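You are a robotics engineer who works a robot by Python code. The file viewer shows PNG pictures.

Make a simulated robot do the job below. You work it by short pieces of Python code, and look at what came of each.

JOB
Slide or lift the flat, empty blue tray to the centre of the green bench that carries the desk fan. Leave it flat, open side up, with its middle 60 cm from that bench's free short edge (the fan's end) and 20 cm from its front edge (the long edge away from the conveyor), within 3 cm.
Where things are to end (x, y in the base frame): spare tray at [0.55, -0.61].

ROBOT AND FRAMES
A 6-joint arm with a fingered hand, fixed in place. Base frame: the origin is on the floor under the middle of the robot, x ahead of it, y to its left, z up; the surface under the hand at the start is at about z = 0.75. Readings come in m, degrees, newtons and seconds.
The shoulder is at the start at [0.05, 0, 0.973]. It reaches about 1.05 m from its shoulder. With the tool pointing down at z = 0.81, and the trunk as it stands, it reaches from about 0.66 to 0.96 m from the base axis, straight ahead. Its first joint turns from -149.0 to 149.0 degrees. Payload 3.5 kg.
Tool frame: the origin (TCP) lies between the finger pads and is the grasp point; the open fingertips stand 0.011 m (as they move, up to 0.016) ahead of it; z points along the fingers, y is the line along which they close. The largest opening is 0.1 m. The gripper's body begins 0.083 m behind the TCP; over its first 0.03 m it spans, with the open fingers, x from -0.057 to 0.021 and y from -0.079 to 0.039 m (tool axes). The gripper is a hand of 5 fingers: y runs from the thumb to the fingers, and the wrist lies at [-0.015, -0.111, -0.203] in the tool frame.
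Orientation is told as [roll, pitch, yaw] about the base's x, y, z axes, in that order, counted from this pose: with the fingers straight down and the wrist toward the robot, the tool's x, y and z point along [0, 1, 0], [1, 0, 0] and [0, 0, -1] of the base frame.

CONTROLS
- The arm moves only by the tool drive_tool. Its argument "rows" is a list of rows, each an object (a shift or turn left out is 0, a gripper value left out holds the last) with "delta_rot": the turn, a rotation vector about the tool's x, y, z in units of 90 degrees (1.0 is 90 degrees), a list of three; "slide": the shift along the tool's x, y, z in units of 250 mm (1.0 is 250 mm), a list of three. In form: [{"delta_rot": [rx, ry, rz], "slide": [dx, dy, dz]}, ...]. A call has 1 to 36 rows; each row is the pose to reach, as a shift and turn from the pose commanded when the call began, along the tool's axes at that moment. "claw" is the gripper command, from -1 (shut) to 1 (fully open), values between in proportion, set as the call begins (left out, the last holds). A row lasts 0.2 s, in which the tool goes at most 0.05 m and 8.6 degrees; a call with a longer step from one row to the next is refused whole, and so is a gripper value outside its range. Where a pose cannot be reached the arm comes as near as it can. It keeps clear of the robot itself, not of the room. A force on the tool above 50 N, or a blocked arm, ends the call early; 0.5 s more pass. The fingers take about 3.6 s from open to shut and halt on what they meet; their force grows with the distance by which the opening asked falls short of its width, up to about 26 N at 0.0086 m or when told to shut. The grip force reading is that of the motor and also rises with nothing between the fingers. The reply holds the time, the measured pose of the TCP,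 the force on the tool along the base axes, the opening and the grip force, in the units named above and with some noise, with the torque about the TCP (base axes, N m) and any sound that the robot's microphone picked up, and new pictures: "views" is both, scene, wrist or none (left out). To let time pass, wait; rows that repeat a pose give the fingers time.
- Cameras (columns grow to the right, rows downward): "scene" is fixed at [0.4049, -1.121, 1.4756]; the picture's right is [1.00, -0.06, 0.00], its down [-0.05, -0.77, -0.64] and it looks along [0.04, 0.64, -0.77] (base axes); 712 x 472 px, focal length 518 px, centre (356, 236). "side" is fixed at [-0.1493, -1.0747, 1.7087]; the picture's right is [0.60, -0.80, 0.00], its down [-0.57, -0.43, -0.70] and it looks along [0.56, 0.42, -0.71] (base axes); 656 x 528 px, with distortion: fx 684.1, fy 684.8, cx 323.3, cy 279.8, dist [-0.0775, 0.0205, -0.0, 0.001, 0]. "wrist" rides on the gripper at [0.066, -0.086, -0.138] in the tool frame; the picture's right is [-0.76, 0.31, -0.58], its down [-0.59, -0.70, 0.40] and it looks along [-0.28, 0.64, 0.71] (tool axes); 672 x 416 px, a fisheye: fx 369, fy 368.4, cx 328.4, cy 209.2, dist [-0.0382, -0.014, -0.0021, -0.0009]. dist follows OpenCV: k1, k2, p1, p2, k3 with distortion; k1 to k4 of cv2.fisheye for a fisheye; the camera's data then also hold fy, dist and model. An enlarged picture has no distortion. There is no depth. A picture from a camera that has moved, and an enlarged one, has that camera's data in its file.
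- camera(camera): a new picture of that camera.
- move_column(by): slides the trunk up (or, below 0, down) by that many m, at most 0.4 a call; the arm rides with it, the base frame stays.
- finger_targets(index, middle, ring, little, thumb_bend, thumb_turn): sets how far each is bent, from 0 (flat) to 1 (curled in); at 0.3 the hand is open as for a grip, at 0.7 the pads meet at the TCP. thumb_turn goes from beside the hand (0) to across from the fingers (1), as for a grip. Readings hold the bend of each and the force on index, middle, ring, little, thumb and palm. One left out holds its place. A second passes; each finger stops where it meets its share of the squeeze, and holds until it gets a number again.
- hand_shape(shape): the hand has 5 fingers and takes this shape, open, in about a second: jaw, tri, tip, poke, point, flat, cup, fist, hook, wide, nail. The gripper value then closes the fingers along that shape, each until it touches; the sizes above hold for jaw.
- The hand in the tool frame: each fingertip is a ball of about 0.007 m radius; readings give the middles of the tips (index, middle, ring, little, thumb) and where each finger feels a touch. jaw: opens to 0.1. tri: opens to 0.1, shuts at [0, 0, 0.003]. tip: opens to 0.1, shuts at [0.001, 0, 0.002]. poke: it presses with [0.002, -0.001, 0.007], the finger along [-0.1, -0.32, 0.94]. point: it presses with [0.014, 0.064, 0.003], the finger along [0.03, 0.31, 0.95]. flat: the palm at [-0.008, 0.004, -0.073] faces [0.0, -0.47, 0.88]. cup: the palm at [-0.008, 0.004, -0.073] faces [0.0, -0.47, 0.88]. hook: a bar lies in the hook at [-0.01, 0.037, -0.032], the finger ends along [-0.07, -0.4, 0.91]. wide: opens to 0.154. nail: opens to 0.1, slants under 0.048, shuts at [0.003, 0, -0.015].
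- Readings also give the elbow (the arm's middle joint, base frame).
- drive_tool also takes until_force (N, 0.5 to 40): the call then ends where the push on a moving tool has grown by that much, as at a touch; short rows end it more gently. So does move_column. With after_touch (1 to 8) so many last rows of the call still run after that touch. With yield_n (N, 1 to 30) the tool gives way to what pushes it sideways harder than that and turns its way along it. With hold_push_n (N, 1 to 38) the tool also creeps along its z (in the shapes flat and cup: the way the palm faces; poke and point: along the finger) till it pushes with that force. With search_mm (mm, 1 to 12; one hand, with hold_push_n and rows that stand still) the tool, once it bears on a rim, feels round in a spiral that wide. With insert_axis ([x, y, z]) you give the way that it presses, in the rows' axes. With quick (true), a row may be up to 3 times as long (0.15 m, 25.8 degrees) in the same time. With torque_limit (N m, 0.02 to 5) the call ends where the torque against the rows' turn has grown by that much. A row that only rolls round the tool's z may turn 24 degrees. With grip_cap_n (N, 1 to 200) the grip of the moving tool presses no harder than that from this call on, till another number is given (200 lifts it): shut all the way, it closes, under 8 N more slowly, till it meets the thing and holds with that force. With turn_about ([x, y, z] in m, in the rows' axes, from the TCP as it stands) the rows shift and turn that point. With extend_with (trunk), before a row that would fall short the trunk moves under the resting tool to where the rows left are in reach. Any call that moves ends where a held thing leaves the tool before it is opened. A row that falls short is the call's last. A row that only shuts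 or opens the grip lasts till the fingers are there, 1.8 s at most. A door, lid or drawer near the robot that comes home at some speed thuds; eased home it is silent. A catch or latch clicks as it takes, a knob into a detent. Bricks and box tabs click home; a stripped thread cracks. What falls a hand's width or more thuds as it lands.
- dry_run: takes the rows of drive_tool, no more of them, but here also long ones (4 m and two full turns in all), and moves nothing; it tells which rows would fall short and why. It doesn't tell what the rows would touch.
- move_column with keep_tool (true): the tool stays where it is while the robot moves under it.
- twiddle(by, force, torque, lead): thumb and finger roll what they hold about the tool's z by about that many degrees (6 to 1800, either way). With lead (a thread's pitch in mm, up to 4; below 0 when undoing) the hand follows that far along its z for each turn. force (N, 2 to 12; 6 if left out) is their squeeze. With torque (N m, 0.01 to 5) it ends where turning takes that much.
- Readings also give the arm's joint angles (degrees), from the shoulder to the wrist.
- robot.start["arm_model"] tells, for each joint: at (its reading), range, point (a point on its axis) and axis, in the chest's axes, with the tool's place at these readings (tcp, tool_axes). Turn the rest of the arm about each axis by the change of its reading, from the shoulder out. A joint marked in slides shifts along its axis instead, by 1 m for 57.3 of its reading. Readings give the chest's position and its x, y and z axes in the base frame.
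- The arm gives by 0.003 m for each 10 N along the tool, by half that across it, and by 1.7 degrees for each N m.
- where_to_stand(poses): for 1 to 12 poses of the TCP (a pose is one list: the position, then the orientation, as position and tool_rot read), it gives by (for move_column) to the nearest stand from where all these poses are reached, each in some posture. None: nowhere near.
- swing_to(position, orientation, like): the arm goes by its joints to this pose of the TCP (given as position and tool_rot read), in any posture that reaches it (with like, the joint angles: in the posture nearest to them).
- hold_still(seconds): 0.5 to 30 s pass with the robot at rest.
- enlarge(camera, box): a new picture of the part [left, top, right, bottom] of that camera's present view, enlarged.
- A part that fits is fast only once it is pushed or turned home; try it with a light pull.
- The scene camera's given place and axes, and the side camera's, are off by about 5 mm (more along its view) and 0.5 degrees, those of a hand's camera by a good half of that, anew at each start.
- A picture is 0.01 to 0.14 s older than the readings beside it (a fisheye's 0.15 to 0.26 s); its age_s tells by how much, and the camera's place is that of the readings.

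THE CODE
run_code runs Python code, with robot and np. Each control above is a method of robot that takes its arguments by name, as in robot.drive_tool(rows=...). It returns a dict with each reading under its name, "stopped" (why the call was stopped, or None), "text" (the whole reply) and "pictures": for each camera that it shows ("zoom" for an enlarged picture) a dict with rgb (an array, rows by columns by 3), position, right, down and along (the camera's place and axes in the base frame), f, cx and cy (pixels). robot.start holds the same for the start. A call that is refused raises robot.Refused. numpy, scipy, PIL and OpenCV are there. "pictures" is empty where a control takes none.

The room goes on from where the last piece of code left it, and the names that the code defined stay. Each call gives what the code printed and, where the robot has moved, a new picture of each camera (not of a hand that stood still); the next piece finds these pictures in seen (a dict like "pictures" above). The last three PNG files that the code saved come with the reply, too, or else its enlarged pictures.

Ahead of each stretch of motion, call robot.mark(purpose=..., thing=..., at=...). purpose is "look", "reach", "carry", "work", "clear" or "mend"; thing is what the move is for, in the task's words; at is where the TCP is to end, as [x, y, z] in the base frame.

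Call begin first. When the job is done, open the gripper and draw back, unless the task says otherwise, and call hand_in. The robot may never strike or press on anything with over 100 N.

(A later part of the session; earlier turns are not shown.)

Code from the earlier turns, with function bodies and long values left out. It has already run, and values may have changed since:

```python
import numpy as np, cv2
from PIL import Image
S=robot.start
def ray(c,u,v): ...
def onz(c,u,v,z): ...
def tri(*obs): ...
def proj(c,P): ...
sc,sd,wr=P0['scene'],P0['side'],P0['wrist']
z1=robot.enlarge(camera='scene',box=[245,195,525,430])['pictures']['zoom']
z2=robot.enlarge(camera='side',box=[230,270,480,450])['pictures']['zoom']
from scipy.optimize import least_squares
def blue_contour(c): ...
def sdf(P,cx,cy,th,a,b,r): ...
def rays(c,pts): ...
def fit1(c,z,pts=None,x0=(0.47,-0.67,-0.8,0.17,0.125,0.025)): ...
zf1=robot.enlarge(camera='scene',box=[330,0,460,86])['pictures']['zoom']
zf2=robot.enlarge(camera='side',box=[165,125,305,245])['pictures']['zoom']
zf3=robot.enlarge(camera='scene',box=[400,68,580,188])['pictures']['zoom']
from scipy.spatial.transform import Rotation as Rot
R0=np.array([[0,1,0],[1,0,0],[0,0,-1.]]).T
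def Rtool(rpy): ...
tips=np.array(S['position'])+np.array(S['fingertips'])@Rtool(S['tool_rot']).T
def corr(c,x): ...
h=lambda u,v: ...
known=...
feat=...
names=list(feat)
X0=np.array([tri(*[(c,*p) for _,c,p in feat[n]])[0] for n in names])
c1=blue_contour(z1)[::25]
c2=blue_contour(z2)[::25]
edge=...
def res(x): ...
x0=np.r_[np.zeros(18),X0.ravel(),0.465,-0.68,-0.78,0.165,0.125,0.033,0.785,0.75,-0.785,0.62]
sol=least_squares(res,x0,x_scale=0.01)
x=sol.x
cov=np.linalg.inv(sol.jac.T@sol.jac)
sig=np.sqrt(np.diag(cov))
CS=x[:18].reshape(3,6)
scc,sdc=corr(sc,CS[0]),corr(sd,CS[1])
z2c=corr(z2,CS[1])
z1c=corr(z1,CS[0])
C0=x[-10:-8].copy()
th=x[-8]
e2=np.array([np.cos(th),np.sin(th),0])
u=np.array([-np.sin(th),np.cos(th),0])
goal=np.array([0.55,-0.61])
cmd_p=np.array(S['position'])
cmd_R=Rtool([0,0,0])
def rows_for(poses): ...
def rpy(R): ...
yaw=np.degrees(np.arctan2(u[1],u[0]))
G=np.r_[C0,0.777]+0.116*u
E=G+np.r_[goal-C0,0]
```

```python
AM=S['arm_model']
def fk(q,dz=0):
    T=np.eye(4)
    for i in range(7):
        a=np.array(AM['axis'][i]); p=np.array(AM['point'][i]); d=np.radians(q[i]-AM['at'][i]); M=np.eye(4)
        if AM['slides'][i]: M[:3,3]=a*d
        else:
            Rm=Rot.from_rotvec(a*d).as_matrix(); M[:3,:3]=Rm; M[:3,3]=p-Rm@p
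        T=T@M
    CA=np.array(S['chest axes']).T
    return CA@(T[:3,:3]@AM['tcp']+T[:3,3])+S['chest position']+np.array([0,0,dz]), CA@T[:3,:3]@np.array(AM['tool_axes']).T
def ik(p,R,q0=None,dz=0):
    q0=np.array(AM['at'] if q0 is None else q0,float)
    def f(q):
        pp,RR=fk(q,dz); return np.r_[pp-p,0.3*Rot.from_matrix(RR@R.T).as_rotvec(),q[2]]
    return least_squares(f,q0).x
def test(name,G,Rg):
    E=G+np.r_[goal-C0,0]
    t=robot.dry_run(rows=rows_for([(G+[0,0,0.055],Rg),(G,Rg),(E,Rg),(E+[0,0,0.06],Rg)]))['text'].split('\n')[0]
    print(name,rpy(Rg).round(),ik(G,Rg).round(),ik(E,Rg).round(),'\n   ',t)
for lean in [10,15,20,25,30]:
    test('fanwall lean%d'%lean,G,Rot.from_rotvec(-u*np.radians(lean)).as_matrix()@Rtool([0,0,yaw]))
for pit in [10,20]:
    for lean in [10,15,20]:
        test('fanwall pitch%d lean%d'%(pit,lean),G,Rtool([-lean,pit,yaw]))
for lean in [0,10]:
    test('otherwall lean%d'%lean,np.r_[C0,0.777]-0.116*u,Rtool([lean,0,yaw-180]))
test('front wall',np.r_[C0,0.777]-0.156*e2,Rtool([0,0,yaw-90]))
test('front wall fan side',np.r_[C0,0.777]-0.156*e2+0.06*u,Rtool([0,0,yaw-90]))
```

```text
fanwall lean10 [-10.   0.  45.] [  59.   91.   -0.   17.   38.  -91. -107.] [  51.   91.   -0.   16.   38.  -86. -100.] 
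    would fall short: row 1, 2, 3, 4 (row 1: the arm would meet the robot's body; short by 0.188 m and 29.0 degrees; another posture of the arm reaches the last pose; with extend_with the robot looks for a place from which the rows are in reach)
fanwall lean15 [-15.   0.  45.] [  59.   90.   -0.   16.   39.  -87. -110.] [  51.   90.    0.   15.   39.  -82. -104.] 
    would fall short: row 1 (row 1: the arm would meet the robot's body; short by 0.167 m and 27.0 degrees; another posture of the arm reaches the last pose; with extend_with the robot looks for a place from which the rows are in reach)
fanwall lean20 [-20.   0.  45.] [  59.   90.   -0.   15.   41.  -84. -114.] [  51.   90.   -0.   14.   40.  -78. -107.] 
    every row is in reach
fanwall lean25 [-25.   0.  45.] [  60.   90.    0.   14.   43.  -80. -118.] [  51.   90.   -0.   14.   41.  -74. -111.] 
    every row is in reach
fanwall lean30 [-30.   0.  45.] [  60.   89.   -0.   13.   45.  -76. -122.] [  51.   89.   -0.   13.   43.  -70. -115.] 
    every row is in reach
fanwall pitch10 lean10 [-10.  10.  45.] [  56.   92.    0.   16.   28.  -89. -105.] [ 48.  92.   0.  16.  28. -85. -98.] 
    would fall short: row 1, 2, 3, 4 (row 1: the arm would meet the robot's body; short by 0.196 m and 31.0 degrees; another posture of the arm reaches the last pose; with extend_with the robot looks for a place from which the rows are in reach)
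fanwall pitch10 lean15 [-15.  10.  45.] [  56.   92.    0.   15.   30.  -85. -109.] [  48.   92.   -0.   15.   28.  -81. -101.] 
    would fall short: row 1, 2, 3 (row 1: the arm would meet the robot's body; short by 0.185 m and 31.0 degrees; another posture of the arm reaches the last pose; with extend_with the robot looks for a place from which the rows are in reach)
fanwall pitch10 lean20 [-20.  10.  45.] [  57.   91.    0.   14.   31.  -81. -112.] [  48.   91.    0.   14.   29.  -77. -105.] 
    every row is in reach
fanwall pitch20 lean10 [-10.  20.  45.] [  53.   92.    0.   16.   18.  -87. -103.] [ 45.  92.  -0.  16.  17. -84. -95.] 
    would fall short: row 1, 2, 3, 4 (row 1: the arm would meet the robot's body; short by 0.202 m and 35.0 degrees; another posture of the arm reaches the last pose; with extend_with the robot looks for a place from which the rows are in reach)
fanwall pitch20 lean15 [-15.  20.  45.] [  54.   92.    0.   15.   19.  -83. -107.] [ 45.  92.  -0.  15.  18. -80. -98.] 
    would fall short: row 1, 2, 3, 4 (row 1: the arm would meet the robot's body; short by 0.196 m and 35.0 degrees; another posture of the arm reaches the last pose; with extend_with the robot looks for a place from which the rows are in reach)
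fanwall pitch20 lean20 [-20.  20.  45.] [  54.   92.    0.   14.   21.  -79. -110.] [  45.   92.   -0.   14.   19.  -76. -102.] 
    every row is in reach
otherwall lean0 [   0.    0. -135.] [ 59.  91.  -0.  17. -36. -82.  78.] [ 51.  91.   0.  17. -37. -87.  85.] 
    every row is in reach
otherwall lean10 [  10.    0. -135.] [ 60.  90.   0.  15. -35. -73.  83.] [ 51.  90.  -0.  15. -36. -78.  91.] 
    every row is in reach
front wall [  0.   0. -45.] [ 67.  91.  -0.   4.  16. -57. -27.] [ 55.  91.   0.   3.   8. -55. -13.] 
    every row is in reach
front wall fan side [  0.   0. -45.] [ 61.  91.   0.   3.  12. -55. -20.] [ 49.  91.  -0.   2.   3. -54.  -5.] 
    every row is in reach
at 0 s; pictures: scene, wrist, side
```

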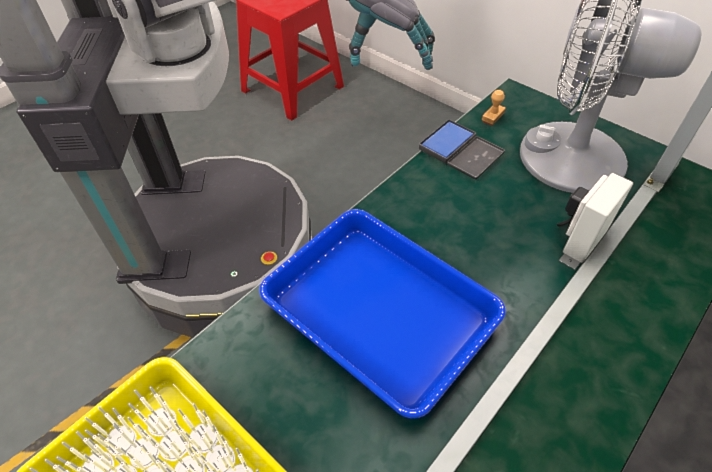

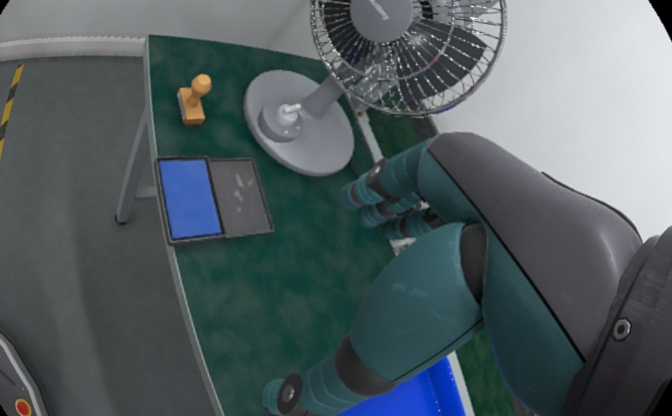

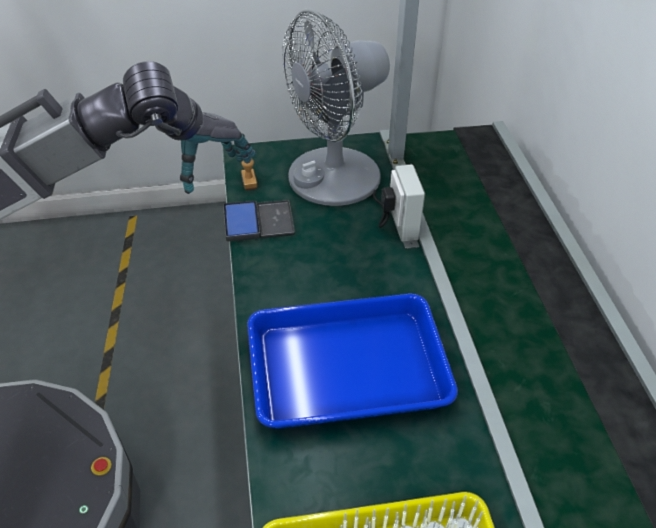

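```python
from scipy.spatial.transform import Slerp
def ease(t): return t*t*(3-2*t)
def bez(P,s):
    P=[np.array(p,float) for p in P]
    while len(P)>1: P=[a*(1-s)+b*s for a,b in zip(P,P[1:])]
    return P[0]
def path(ctrl,R1,n):
    sl=Slerp([0,1],Rot.from_matrix([cmd_R,R1]))
    return [(bez([cmd_p]+list(ctrl),ease(i/n)),sl(ease(i/n)).as_matrix()) for i in range(1,n+1)]
def go(poses,**kw):
    global cmd_p,cmd_R
    r=robot.drive_tool(rows=rows_for(poses),**kw)
    if r['stopped']: cmd_p=np.array(r['position']); cmd_R=Rtool(r['tool_rot'])
    else: cmd_p,cmd_R=poses[-1][0].copy(),poses[-1][1].copy()
    print(r['text']); return r
Rg=Rtool([-24,0,yaw])
G=np.r_[C0,0.777]+0.116*u
pre=G+[0,0,0.05]
ps=path([cmd_p*0.6+0.4*np.r_[pre[:2],cmd_p[2]-0.06],pre+[0,0,0.07],pre],Rg,14)
t=robot.dry_run(rows=rows_for(ps))['text']; print(t)
if t.startswith('every row'):
    robot.mark(purpose='reach',thing='blue tray',at=list(map(float,G)))
    r=go(ps,claw=0.0)
```

```text
every row is in reach
fingertips at the last pose, as now bent (base frame): [[0.58, -0.554, 0.824], [0.593, -0.565, 0.827], [0.603, -0.574, 0.838], [0.604, -0.581, 0.863], [0.505, -0.639, 0.824]]
t: 3.9
position: [0.5445, -0.5981, 0.8257]
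tool_rot: [-24.0, -0.1, 45.0]
contact_force: [0.5, -0.4, 0.2]
ft_torque: [0.02, -0.01, 0.01]
gripper_width: 0.0528
grasp_force: 0.0
shape: jaw
bend: [0.5, 0.5, 0.5, 0.5, 0.49, 1.0]
finger forces: [0.1, 0.1, 0.0, 0.0, 0.1, 0.0]
fingertips: [[0.0057, 0.0319, 0.0041], [-0.0101, 0.0321, 0.0038], [-0.0276, 0.0321, 0.0014], [-0.0426, 0.0339, -0.0131], [-0.0003, -0.0325, 0.0023]]
joint angles: [59.6, 93.5, 0.0, 14.2, 42.1, -83.3, -113.9]
elbow: [0.3687, -0.5413, 1.0137]
joints allow a turn about the tool's z of: [260.0, -70.0]
trunk travel left (down, up): [-0.468, 0.242]
chest position: [-0.0001, -0.0006, 0.9723]
chest axes: [[1.0, 0.0, 0.001], [0.0, 1.0, 0.0007], [-0.001, -0.0007, 1.0]]
at 4 s; pictures: scene, wrist, side
```

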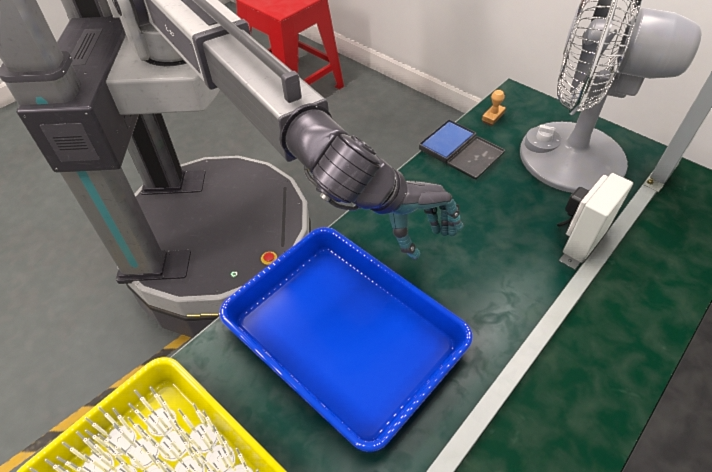

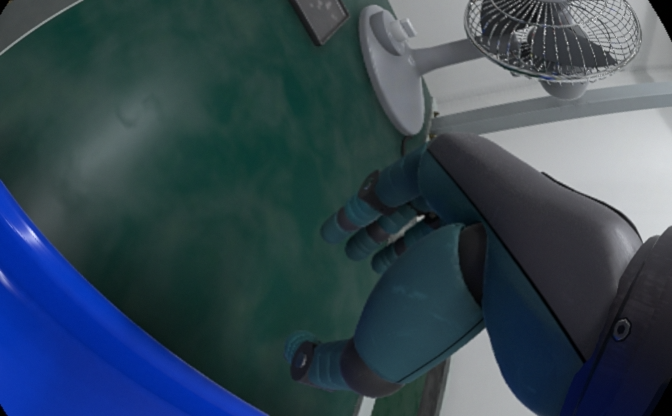

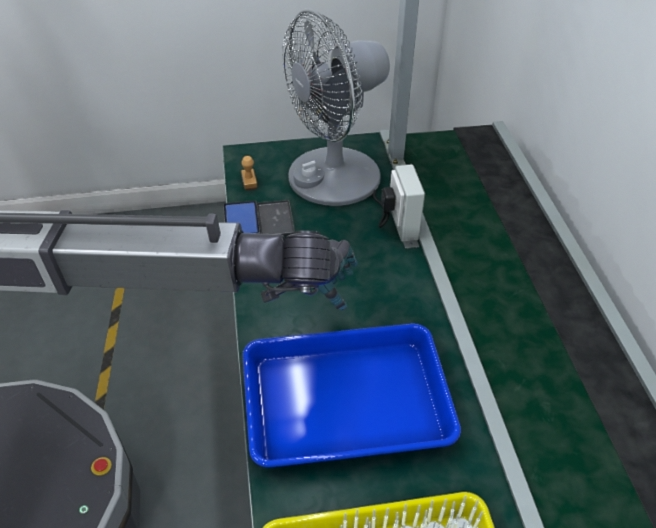

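```python
def measure(b1=[205,205,525,465],b2=[225,295,480,485],x0=None):
    a=corr(robot.enlarge(camera='scene',box=b1)['pictures']['zoom'],CS[0])
    b=corr(robot.enlarge(camera='side',box=b2)['pictures']['zoom'],CS[1])
    out=[]
    for c in (a,b):
        f,s=fit1(c,0.788,x0=x0 or (0.42,-0.71,-0.78,0.165,0.125,0.033)); print(f,np.degrees(f[2]),s); out.append(f)
    return np.mean(out,0),a,b
T1,za,zb_=measure()
print('shift',T1[:2]-C0)
for k,i in (('scene',0),('side',1)): print(k,fit1(corr(seen[k],CS[i]),0.788,x0=tuple(T1)))
w=seen['wrist']
for p in [(2,183),(60,259),(130,323),(200,374),(262,412)]:
    P=onz(w,*p,0.788); print(P,sdf(P[None],*T1))
```

```text
[ 0.4024 -0.7179 -0.7991  0.1658  0.1245  0.0325] -45.78495800601444 0.00031062944658636417
[ 0.4029 -0.7177 -0.7988  0.1653  0.1248  0.0318] -45.76904889133824 0.0002614224540188249
shift [-0.0594 -0.0392]
scene (array([ 0.4022, -0.7175, -0.7983,  0.1658,  0.1246,  0.0332]), np.float64(0.0005247092222571949))
side (array([ 0.4031, -0.7168, -0.7974,  0.165 ,  0.1244,  0.0306]), np.float64(0.000569339192354384))
[ 0.4102 -0.5506  0.788 ] [-0.0026]
[ 0.4344 -0.5775  0.788 ] [-0.004]
[ 0.4614 -0.6047  0.788 ] [-0.0036]
[ 0.4918 -0.6351  0.788 ] [-0.0031]
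[ 0.5264 -0.6702  0.788 ] [-0.0028]
at 4 s; pictures: 032_zoom.png, 033_zoom.png
```

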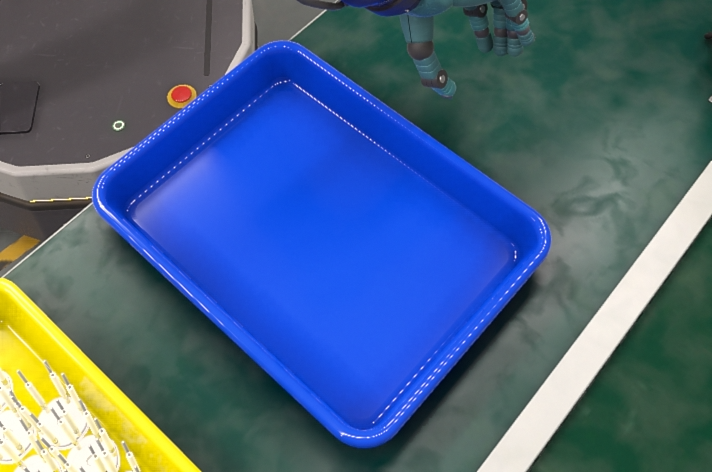

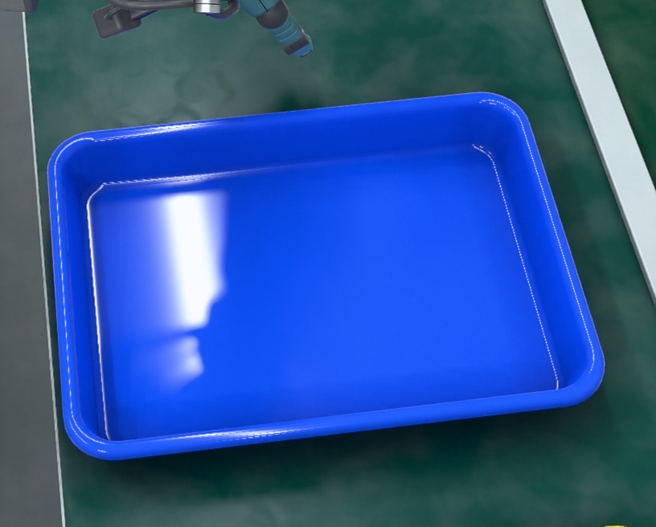

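```python
def fitfix(c,x0,z=0.788):
    pts=blue_contour(c)[::3]
    D=rays(c,pts); o=np.array(c['position']); P=o+D*((z-o[2])/D[:,2])[:,None]
    xx=np.array(x0[:3],float)
    for fs in (0.01,0.003,0.001):
        rr=least_squares(lambda y:sdf(P,*y,0.1655,0.1248,0.0325),xx,loss='cauchy',f_scale=fs); xx=rr.x
    return xx,float(np.mean(np.abs(rr.fun)<0.0015))
C1=T1[:2].copy(); th=T1[2]
e2=np.array([np.cos(th),np.sin(th),0]); u=np.array([-np.sin(th),np.cos(th),0])
yaw=np.degrees(np.arctan2(u[1],u[0])); Rg=Rtool([-24,0,yaw])
G=np.r_[C1,0.778]+0.116*u; E=G+np.r_[goal-C1,0]
pre=G+[0,0,0.038]
ps=path([np.r_[pre[:2],cmd_p[2]],pre],Rg,6)
t=robot.dry_run(rows=rows_for(ps+[(G,Rg),((G+E)/2,Rg),(E,Rg),(E+[0,0,0.08],Rg)]))['text']; print(t)
if t.startswith('every row'):
    robot.mark(purpose='reach',thing='blue tray',at=list(map(float,G)))
    r=go(ps)
    for k,i in (('scene',0),('side',1)):
        print(k,fitfix(corr(robot.camera(camera=k)['pictures'][k],CS[i]),T1))
```

```text
every row is in reach
fingertips at the last pose, as now bent (base frame): [[0.654, -0.505, 0.851], [0.665, -0.516, 0.858], [0.674, -0.525, 0.867], [0.682, -0.53, 0.887], [0.611, -0.553, 0.856]]
t: 5.5
position: [0.4854, -0.6378, 0.8146]
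tool_rot: [-23.7, -0.2, 44.4]
contact_force: [0.7, -0.6, -0.2]
ft_torque: [0.01, -0.03, -0.03]
gripper_width: 0.0528
grasp_force: 0.1
shape: jaw
bend: [0.5, 0.5, 0.5, 0.5, 0.49, 1.0]
finger forces: [0.0, 0.0, 0.0, 0.0, 0.1, 0.1]
fingertips: [[0.0057, 0.0319, 0.0041], [-0.0101, 0.0321, 0.0038], [-0.0276, 0.0321, 0.0014], [-0.0426, 0.0339, -0.0131], [-0.0003, -0.0325, 0.0023]]
joint angles: [65.1, 92.7, 0.0, 14.7, 42.5, -86.1, -118.0]
elbow: [0.3186, -0.5745, 1.0031]
joints allow a turn about the tool's z of: [100.0, -70.0]
trunk travel left (down, up): [-0.468, 0.242]
chest position: [-0.0008, -0.0003, 0.9724]
chest axes: [[1.0, 0.0, 0.0011], [0.0, 1.0, 0.0008], [-0.0011, -0.0008, 1.0]]
scene (array([ 0.4023, -0.7176, -0.7991]), 0.7740384615384616)
side (array([ 0.4032, -0.7166, -0.7977]), 0.8857142857142857)
at 6 s; pictures: scene, wrist, side
```

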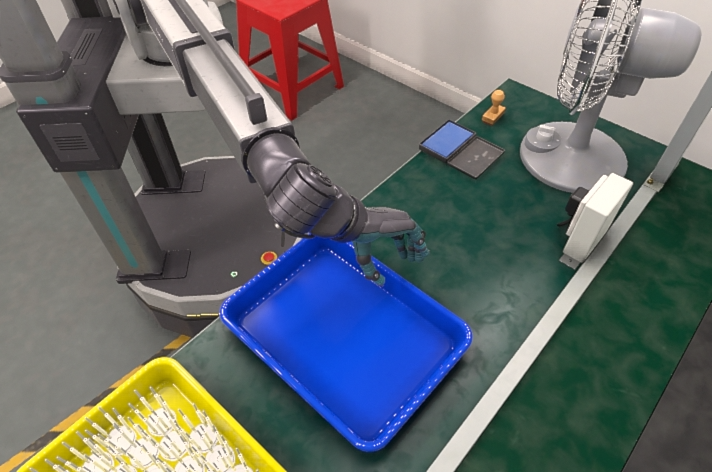

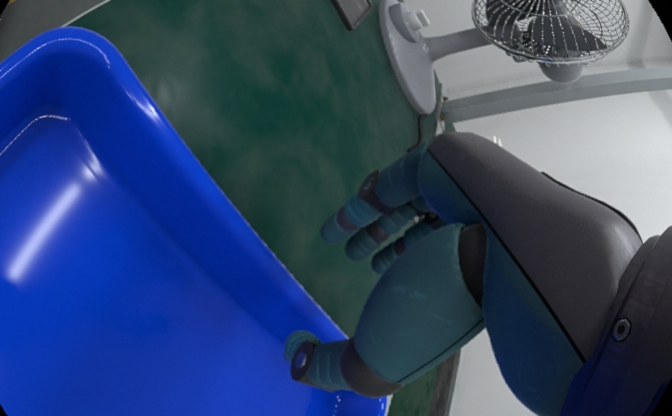

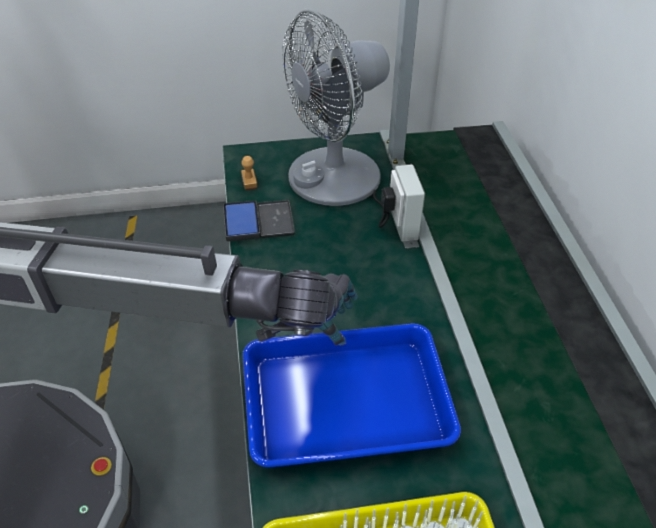

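```python
r=go(path([G],Rg,5))
if not r['stopped'] and max(r['finger forces'])<1:
    r=go([(G,Rg)]*2,claw=-1,grip_cap_n=10)
```

```text
t: 6.8
position: [0.4866, -0.6358, 0.7767]
tool_rot: [-23.7, -0.2, 44.4]
contact_force: [-0.3, 0.0, 1.0]
ft_torque: [-0.02, -0.01, 0.01]
gripper_width: 0.0528
grasp_force: 0.1
shape: jaw
bend: [0.5, 0.5, 0.5, 0.5, 0.49, 1.0]
finger forces: [0.1, 0.0, 0.0, 0.0, 0.0, 0.1]
fingertips: [[0.0057, 0.0319, 0.0041], [-0.0101, 0.0321, 0.0038], [-0.0276, 0.0321, 0.0014], [-0.0426, 0.0339, -0.0131], [-0.0003, -0.0325, 0.0023]]
joint angles: [65.0, 89.7, 0.0, 14.6, 42.7, -83.9, -119.9]
elbow: [0.3167, -0.5759, 0.9702]
joints allow a turn about the tool's z of: [90.0, -70.0]
trunk travel left (down, up): [-0.468, 0.242]
chest position: [-0.0008, -0.0003, 0.9724]
chest axes: [[1.0, 0.0, 0.0011], [0.0, 1.0, 0.0008], [-0.0011, -0.0008, 1.0]]
t: 9.2
position: [0.4864, -0.6358, 0.777]
tool_rot: [-23.8, 0.0, 44.4]
contact_force: [-0.8, 0.7, -0.2]
mean force: [0.19, 0.35, 0.08]
ft_torque: [-0.1, 0.09, -0.01]
gripper_width: 0.0064
grasp_force: 10.3
shape: jaw
bend: [0.69, 0.69, 0.67, 0.72, 0.66, 1.0]
finger forces: [6.4, 2.9, 1.5, 0.0, 10.1, 0.0]
fingertips: [[0.0061, 0.0093, 0.003], [-0.0115, 0.0088, 0.0048], [-0.0273, 0.0123, -0.0002], [-0.043, 0.0053, -0.0125], [0.0001, -0.0135, 0.0031]]
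touch: [[0.0066, 0.0074, -0.0127], [-0.0126, 0.0067, -0.0021], [-0.0263, 0.0068, 0.0011], -, [0.0001, -0.0083, 0.0046]]
joint angles: [64.9, 89.8, 0.0, 14.6, 42.5, -83.8, -119.9]
elbow: [0.3157, -0.5719, 0.9673]
joints allow a turn about the tool's z of: [90.0, -70.0]
trunk travel left (down, up): [-0.468, 0.242]
chest position: [-0.0008, -0.0002, 0.9724]
chest axes: [[1.0, 0.0, 0.0011], [0.0, 1.0, 0.0008], [-0.0011, -0.0008, 1.0]]
at 9 s; pictures: scene, wrist, side
```

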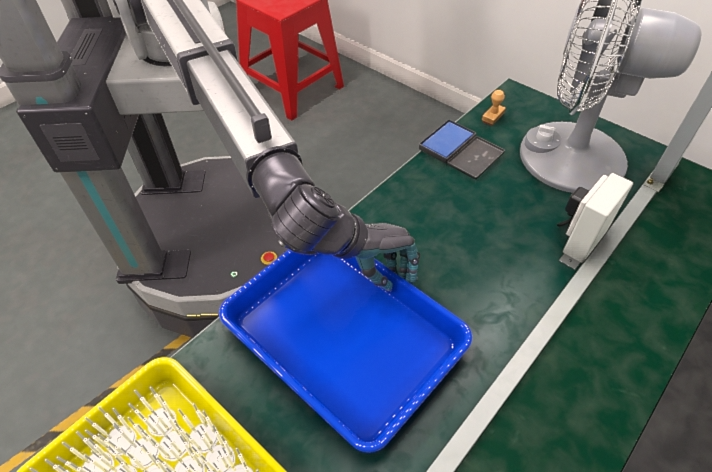

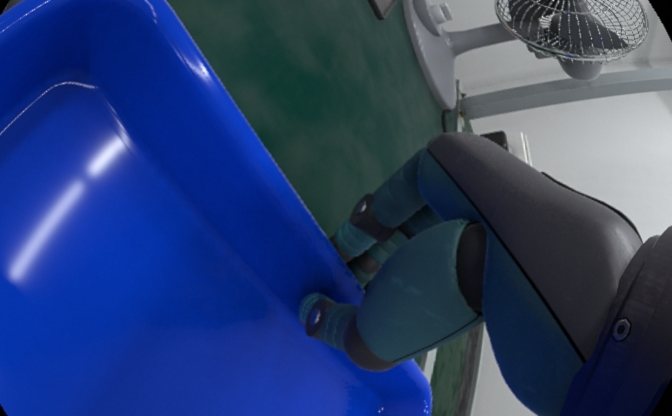

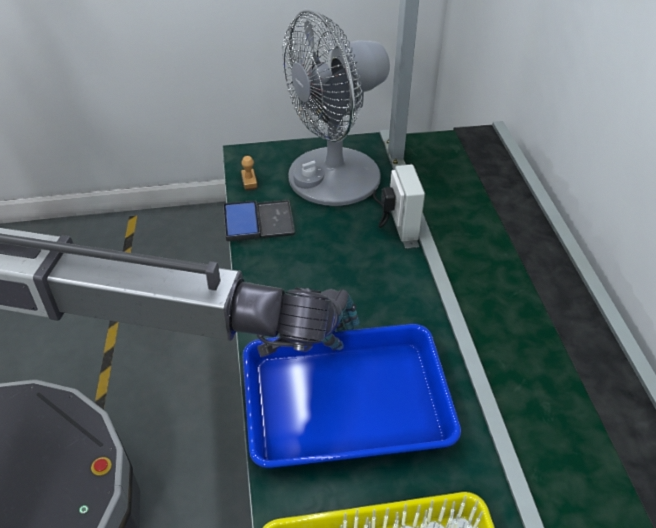

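```python
fs=[fitfix(corr(seen[k],CS[i]),T1) for k,i in (('scene',0),('side',1))]; print(fs)
C2=np.mean([f[0][:2] for f in fs],0)
E=G+np.r_[goal-C2,0]; print(C2,E)
assert np.linalg.norm(C2-C1)<0.01
robot.mark(purpose='carry',thing='blue tray',at=list(map(float,E)))
r=go(path([E],Rg,13))
```

```text
[(array([ 0.4017, -0.7181, -0.8021]), 0.7461139896373057), (array([ 0.4026, -0.7174, -0.8009]), 0.7757847533632287)]
[ 0.4021 -0.7178] [ 0.6336 -0.5291  0.778 ]
t: 12.1
position: [0.6336, -0.5282, 0.7767]
tool_rot: [-24.0, 0.2, 44.3]
contact_force: [-0.6, -0.2, 0.1]
ft_torque: [-0.1, 0.16, -0.02]
gripper_width: 0.0053
grasp_force: 10.1
shape: jaw
bend: [0.69, 0.69, 0.67, 0.72, 0.66, 1.0]
finger forces: [5.9, 2.9, 1.2, 0.1, 10.4, 0.0]
fingertips: [[0.0067, 0.008, 0.0018], [-0.0107, 0.0086, 0.0045], [-0.0275, 0.0111, 0.0004], [-0.0431, 0.0048, -0.0125], [0.0003, -0.0143, 0.0035]]
touch: [[0.0066, 0.0059, -0.012], [-0.013, 0.0058, -0.0017], [-0.027, 0.0053, 0.0011], -, [0.0004, -0.0086, 0.0037]]
joint angles: [50.5, 89.7, 0.0, 13.8, 40.4, -74.0, -109.1]
elbow: [0.4426, -0.4825, 0.9719]
joints allow a turn about the tool's z of: [80.0, -80.0]
trunk travel left (down, up): [-0.468, 0.242]
chest position: [-0.0005, -0.0001, 0.9724]
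chest axes: [[1.0, 0.0, 0.0008], [0.0, 1.0, 0.0006], [-0.0008, -0.0006, 1.0]]
at 12 s; pictures: scene, wrist, side
```

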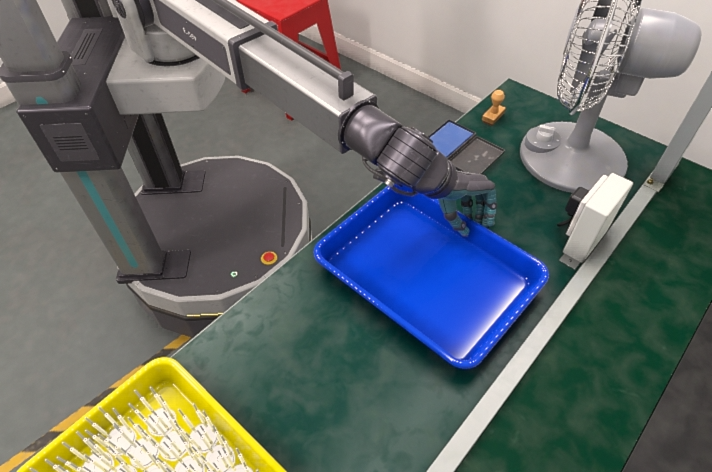

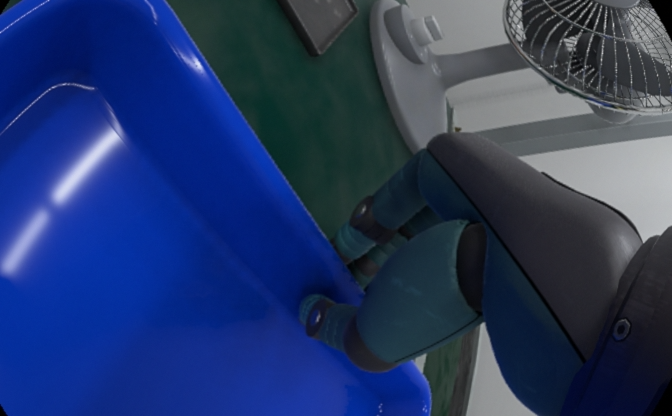

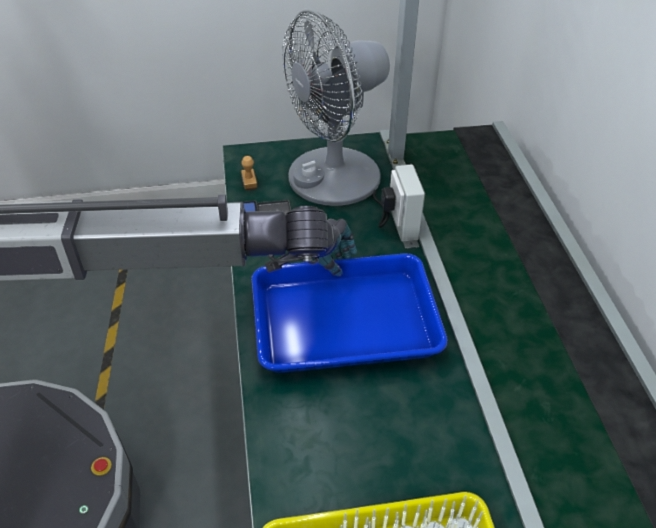

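```python
fs=[fitfix(corr(seen[k],CS[i]),np.r_[goal,th]) for k,i in (('scene',0),('side',1))]; print(fs)
C3=np.mean([f[0][:2] for f in fs],0); print(C3,np.linalg.norm(C3-goal))
assert np.linalg.norm(C3-goal)<0.01
B=E+[0,0,0.17]-0.11*e2-0.04*u
ps=path([E+[0,0,0.08],E+[0,0,0.14],B],Rtool([-24,0,25]),10)
t=robot.dry_run(rows=rows_for(ps))['text']; print(t)
if t.startswith('every row'):
    robot.mark(purpose='clear',thing='blue tray',at=list(map(float,B)))
    r=go([(E,Rg)],claw=0.0)
    if r['gripper_width']>0.04 and max(r['finger forces'])<0.7:
        r=go(ps,claw=1.0)
```

```text
[(array([ 0.5484, -0.6111, -0.7989]), 0.7333333333333333), (array([ 0.5493, -0.611 , -0.8022]), 0.7593582887700535)]
[ 0.5488 -0.6111] 0.0015973743654254134
every row is in reach
fingertips at the last pose, as now bent (base frame): [[0.534, -0.471, 0.943], [0.541, -0.486, 0.948], [0.55, -0.497, 0.959], [0.548, -0.508, 0.976], [0.517, -0.486, 0.945]]
t: 14.0
position: [0.6337, -0.5281, 0.7768]
tool_rot: [-24.0, 0.0, 44.2]
contact_force: [-0.1, 0.1, 1.0]
mean force: [0.09, -0.25, -0.23]
ft_torque: [0.03, 0.02, -0.01]
gripper_width: 0.049
grasp_force: 0.1
shape: jaw
bend: [0.5, 0.5, 0.5, 0.51, 0.5, 1.0]
finger forces: [0.1, 0.0, 0.0, 0.0, 0.0, 0.0]
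fingertips: [[0.0057, 0.0313, 0.0037], [-0.0105, 0.0324, 0.0041], [-0.028, 0.0333, -0.0004], [-0.0426, 0.0335, -0.0131], [0.0002, -0.0329, 0.0034]]
joint angles: [50.6, 89.7, 0.0, 13.8, 40.7, -74.0, -109.2]
elbow: [0.4434, -0.4778, 0.9721]
joints allow a turn about the tool's z of: [80.0, -80.0]
trunk travel left (down, up): [-0.468, 0.242]
chest position: [-0.0005, 0.0, 0.9724]
chest axes: [[1.0, 0.0, 0.0008], [0.0, 1.0, 0.0006], [-0.0008, -0.0006, 1.0]]
t: 16.6
position: [0.53, -0.4795, 0.949]
tool_rot: [-24.0, -0.2, 24.9]
contact_force: [0.0, 0.1, -0.1]
ft_torque: [0.01, 0.03, 0.0]
gripper_width: 0.1
grasp_force: 0.0
shape: jaw
bend: [0.3, 0.3, 0.29, 0.3, 0.27, 0.98]
finger forces: [0.0, 0.0, 0.1, 0.0, 0.0, 0.0]
fingertips: [[0.0062, 0.0549, 0.0003], [-0.011, 0.0571, 0.0047], [-0.0261, 0.0574, 0.0001], [-0.044, 0.0535, -0.0196], [0.0002, -0.0585, 0.0033]]
joint angles: [52.9, 106.0, 0.0, 7.1, 32.4, -76.7, -85.2]
elbow: [0.3382, -0.3862, 1.1123]
joints allow a turn about the tool's z of: [210.0, -70.0]
trunk travel left (down, up): [-0.468, 0.242]
chest position: [-0.0007, 0.0001, 0.9724]
chest axes: [[1.0, 0.0, 0.001], [0.0, 1.0, 0.0004], [-0.001, -0.0004, 1.0]]
at 17 s; pictures: scene, wrist, side
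```

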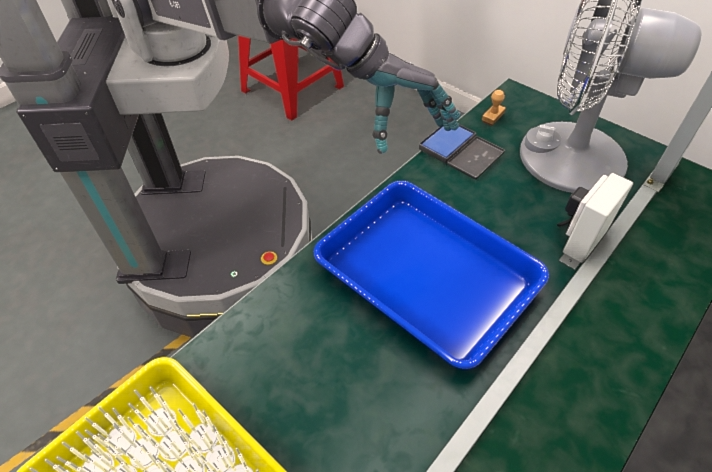

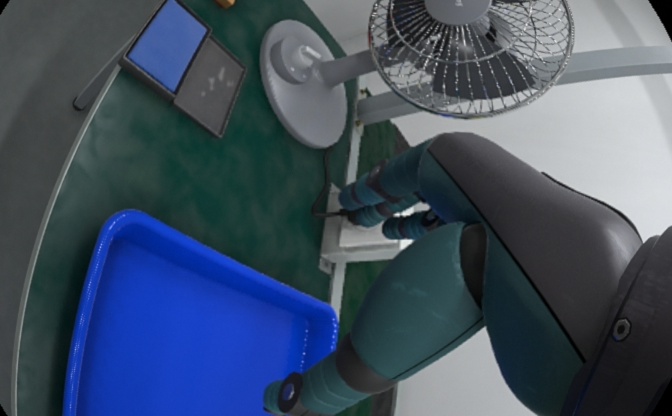

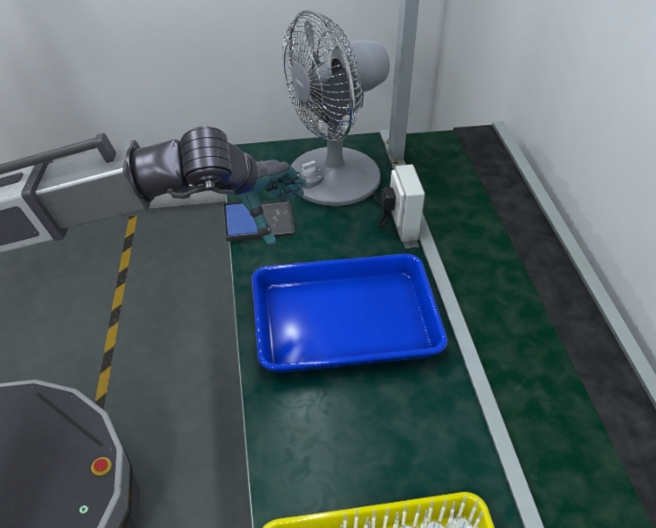

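```python
T2,_,_=measure([295,165,570,385],[230,242,465,395],x0=(0.55,-0.61,-0.8,0.165,0.125,0.033))
corner=np.array([0.8345,-0.0448]); ea=x[-2]
n2=np.array([np.cos(ea),np.sin(ea)]); n1=np.array([np.sin(ea),-np.cos(ea)])
print('middle',T2[:2],'from short edge',(T2[:2]-corner)@n1,'from front edge',(T2[:2]-corner)@n2)
```

```text
[ 0.5489 -0.6118 -0.8023  0.1657  0.1251  0.0329] -45.969823301431326 0.0002895366378716458
[ 0.5487 -0.6122 -0.8022  0.1653  0.1261  0.0334] -45.9612958296729 0.00039197264992790813
middle [ 0.5488 -0.612 ] from short edge 0.6026181523394557 from front edge 0.2005215741306148
at 17 s; pictures: 048_zoom.png, 049_zoom.png
```

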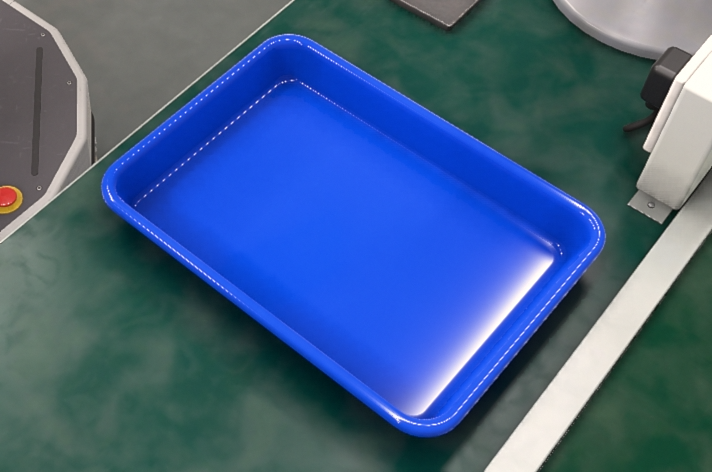

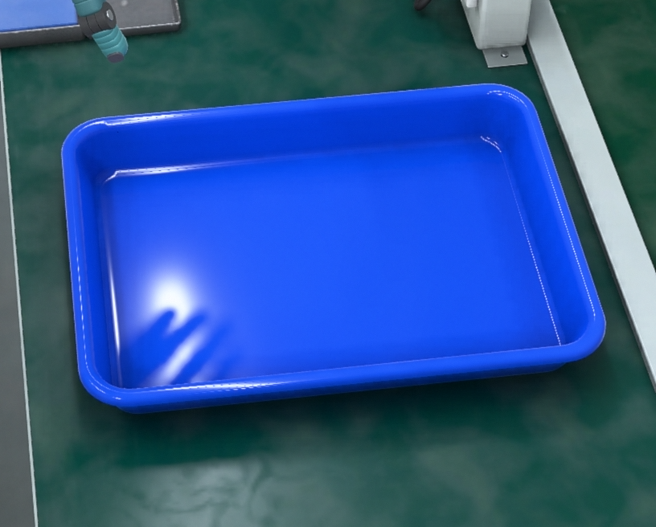

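Request:
hand_in()

```text
Handed in.
```

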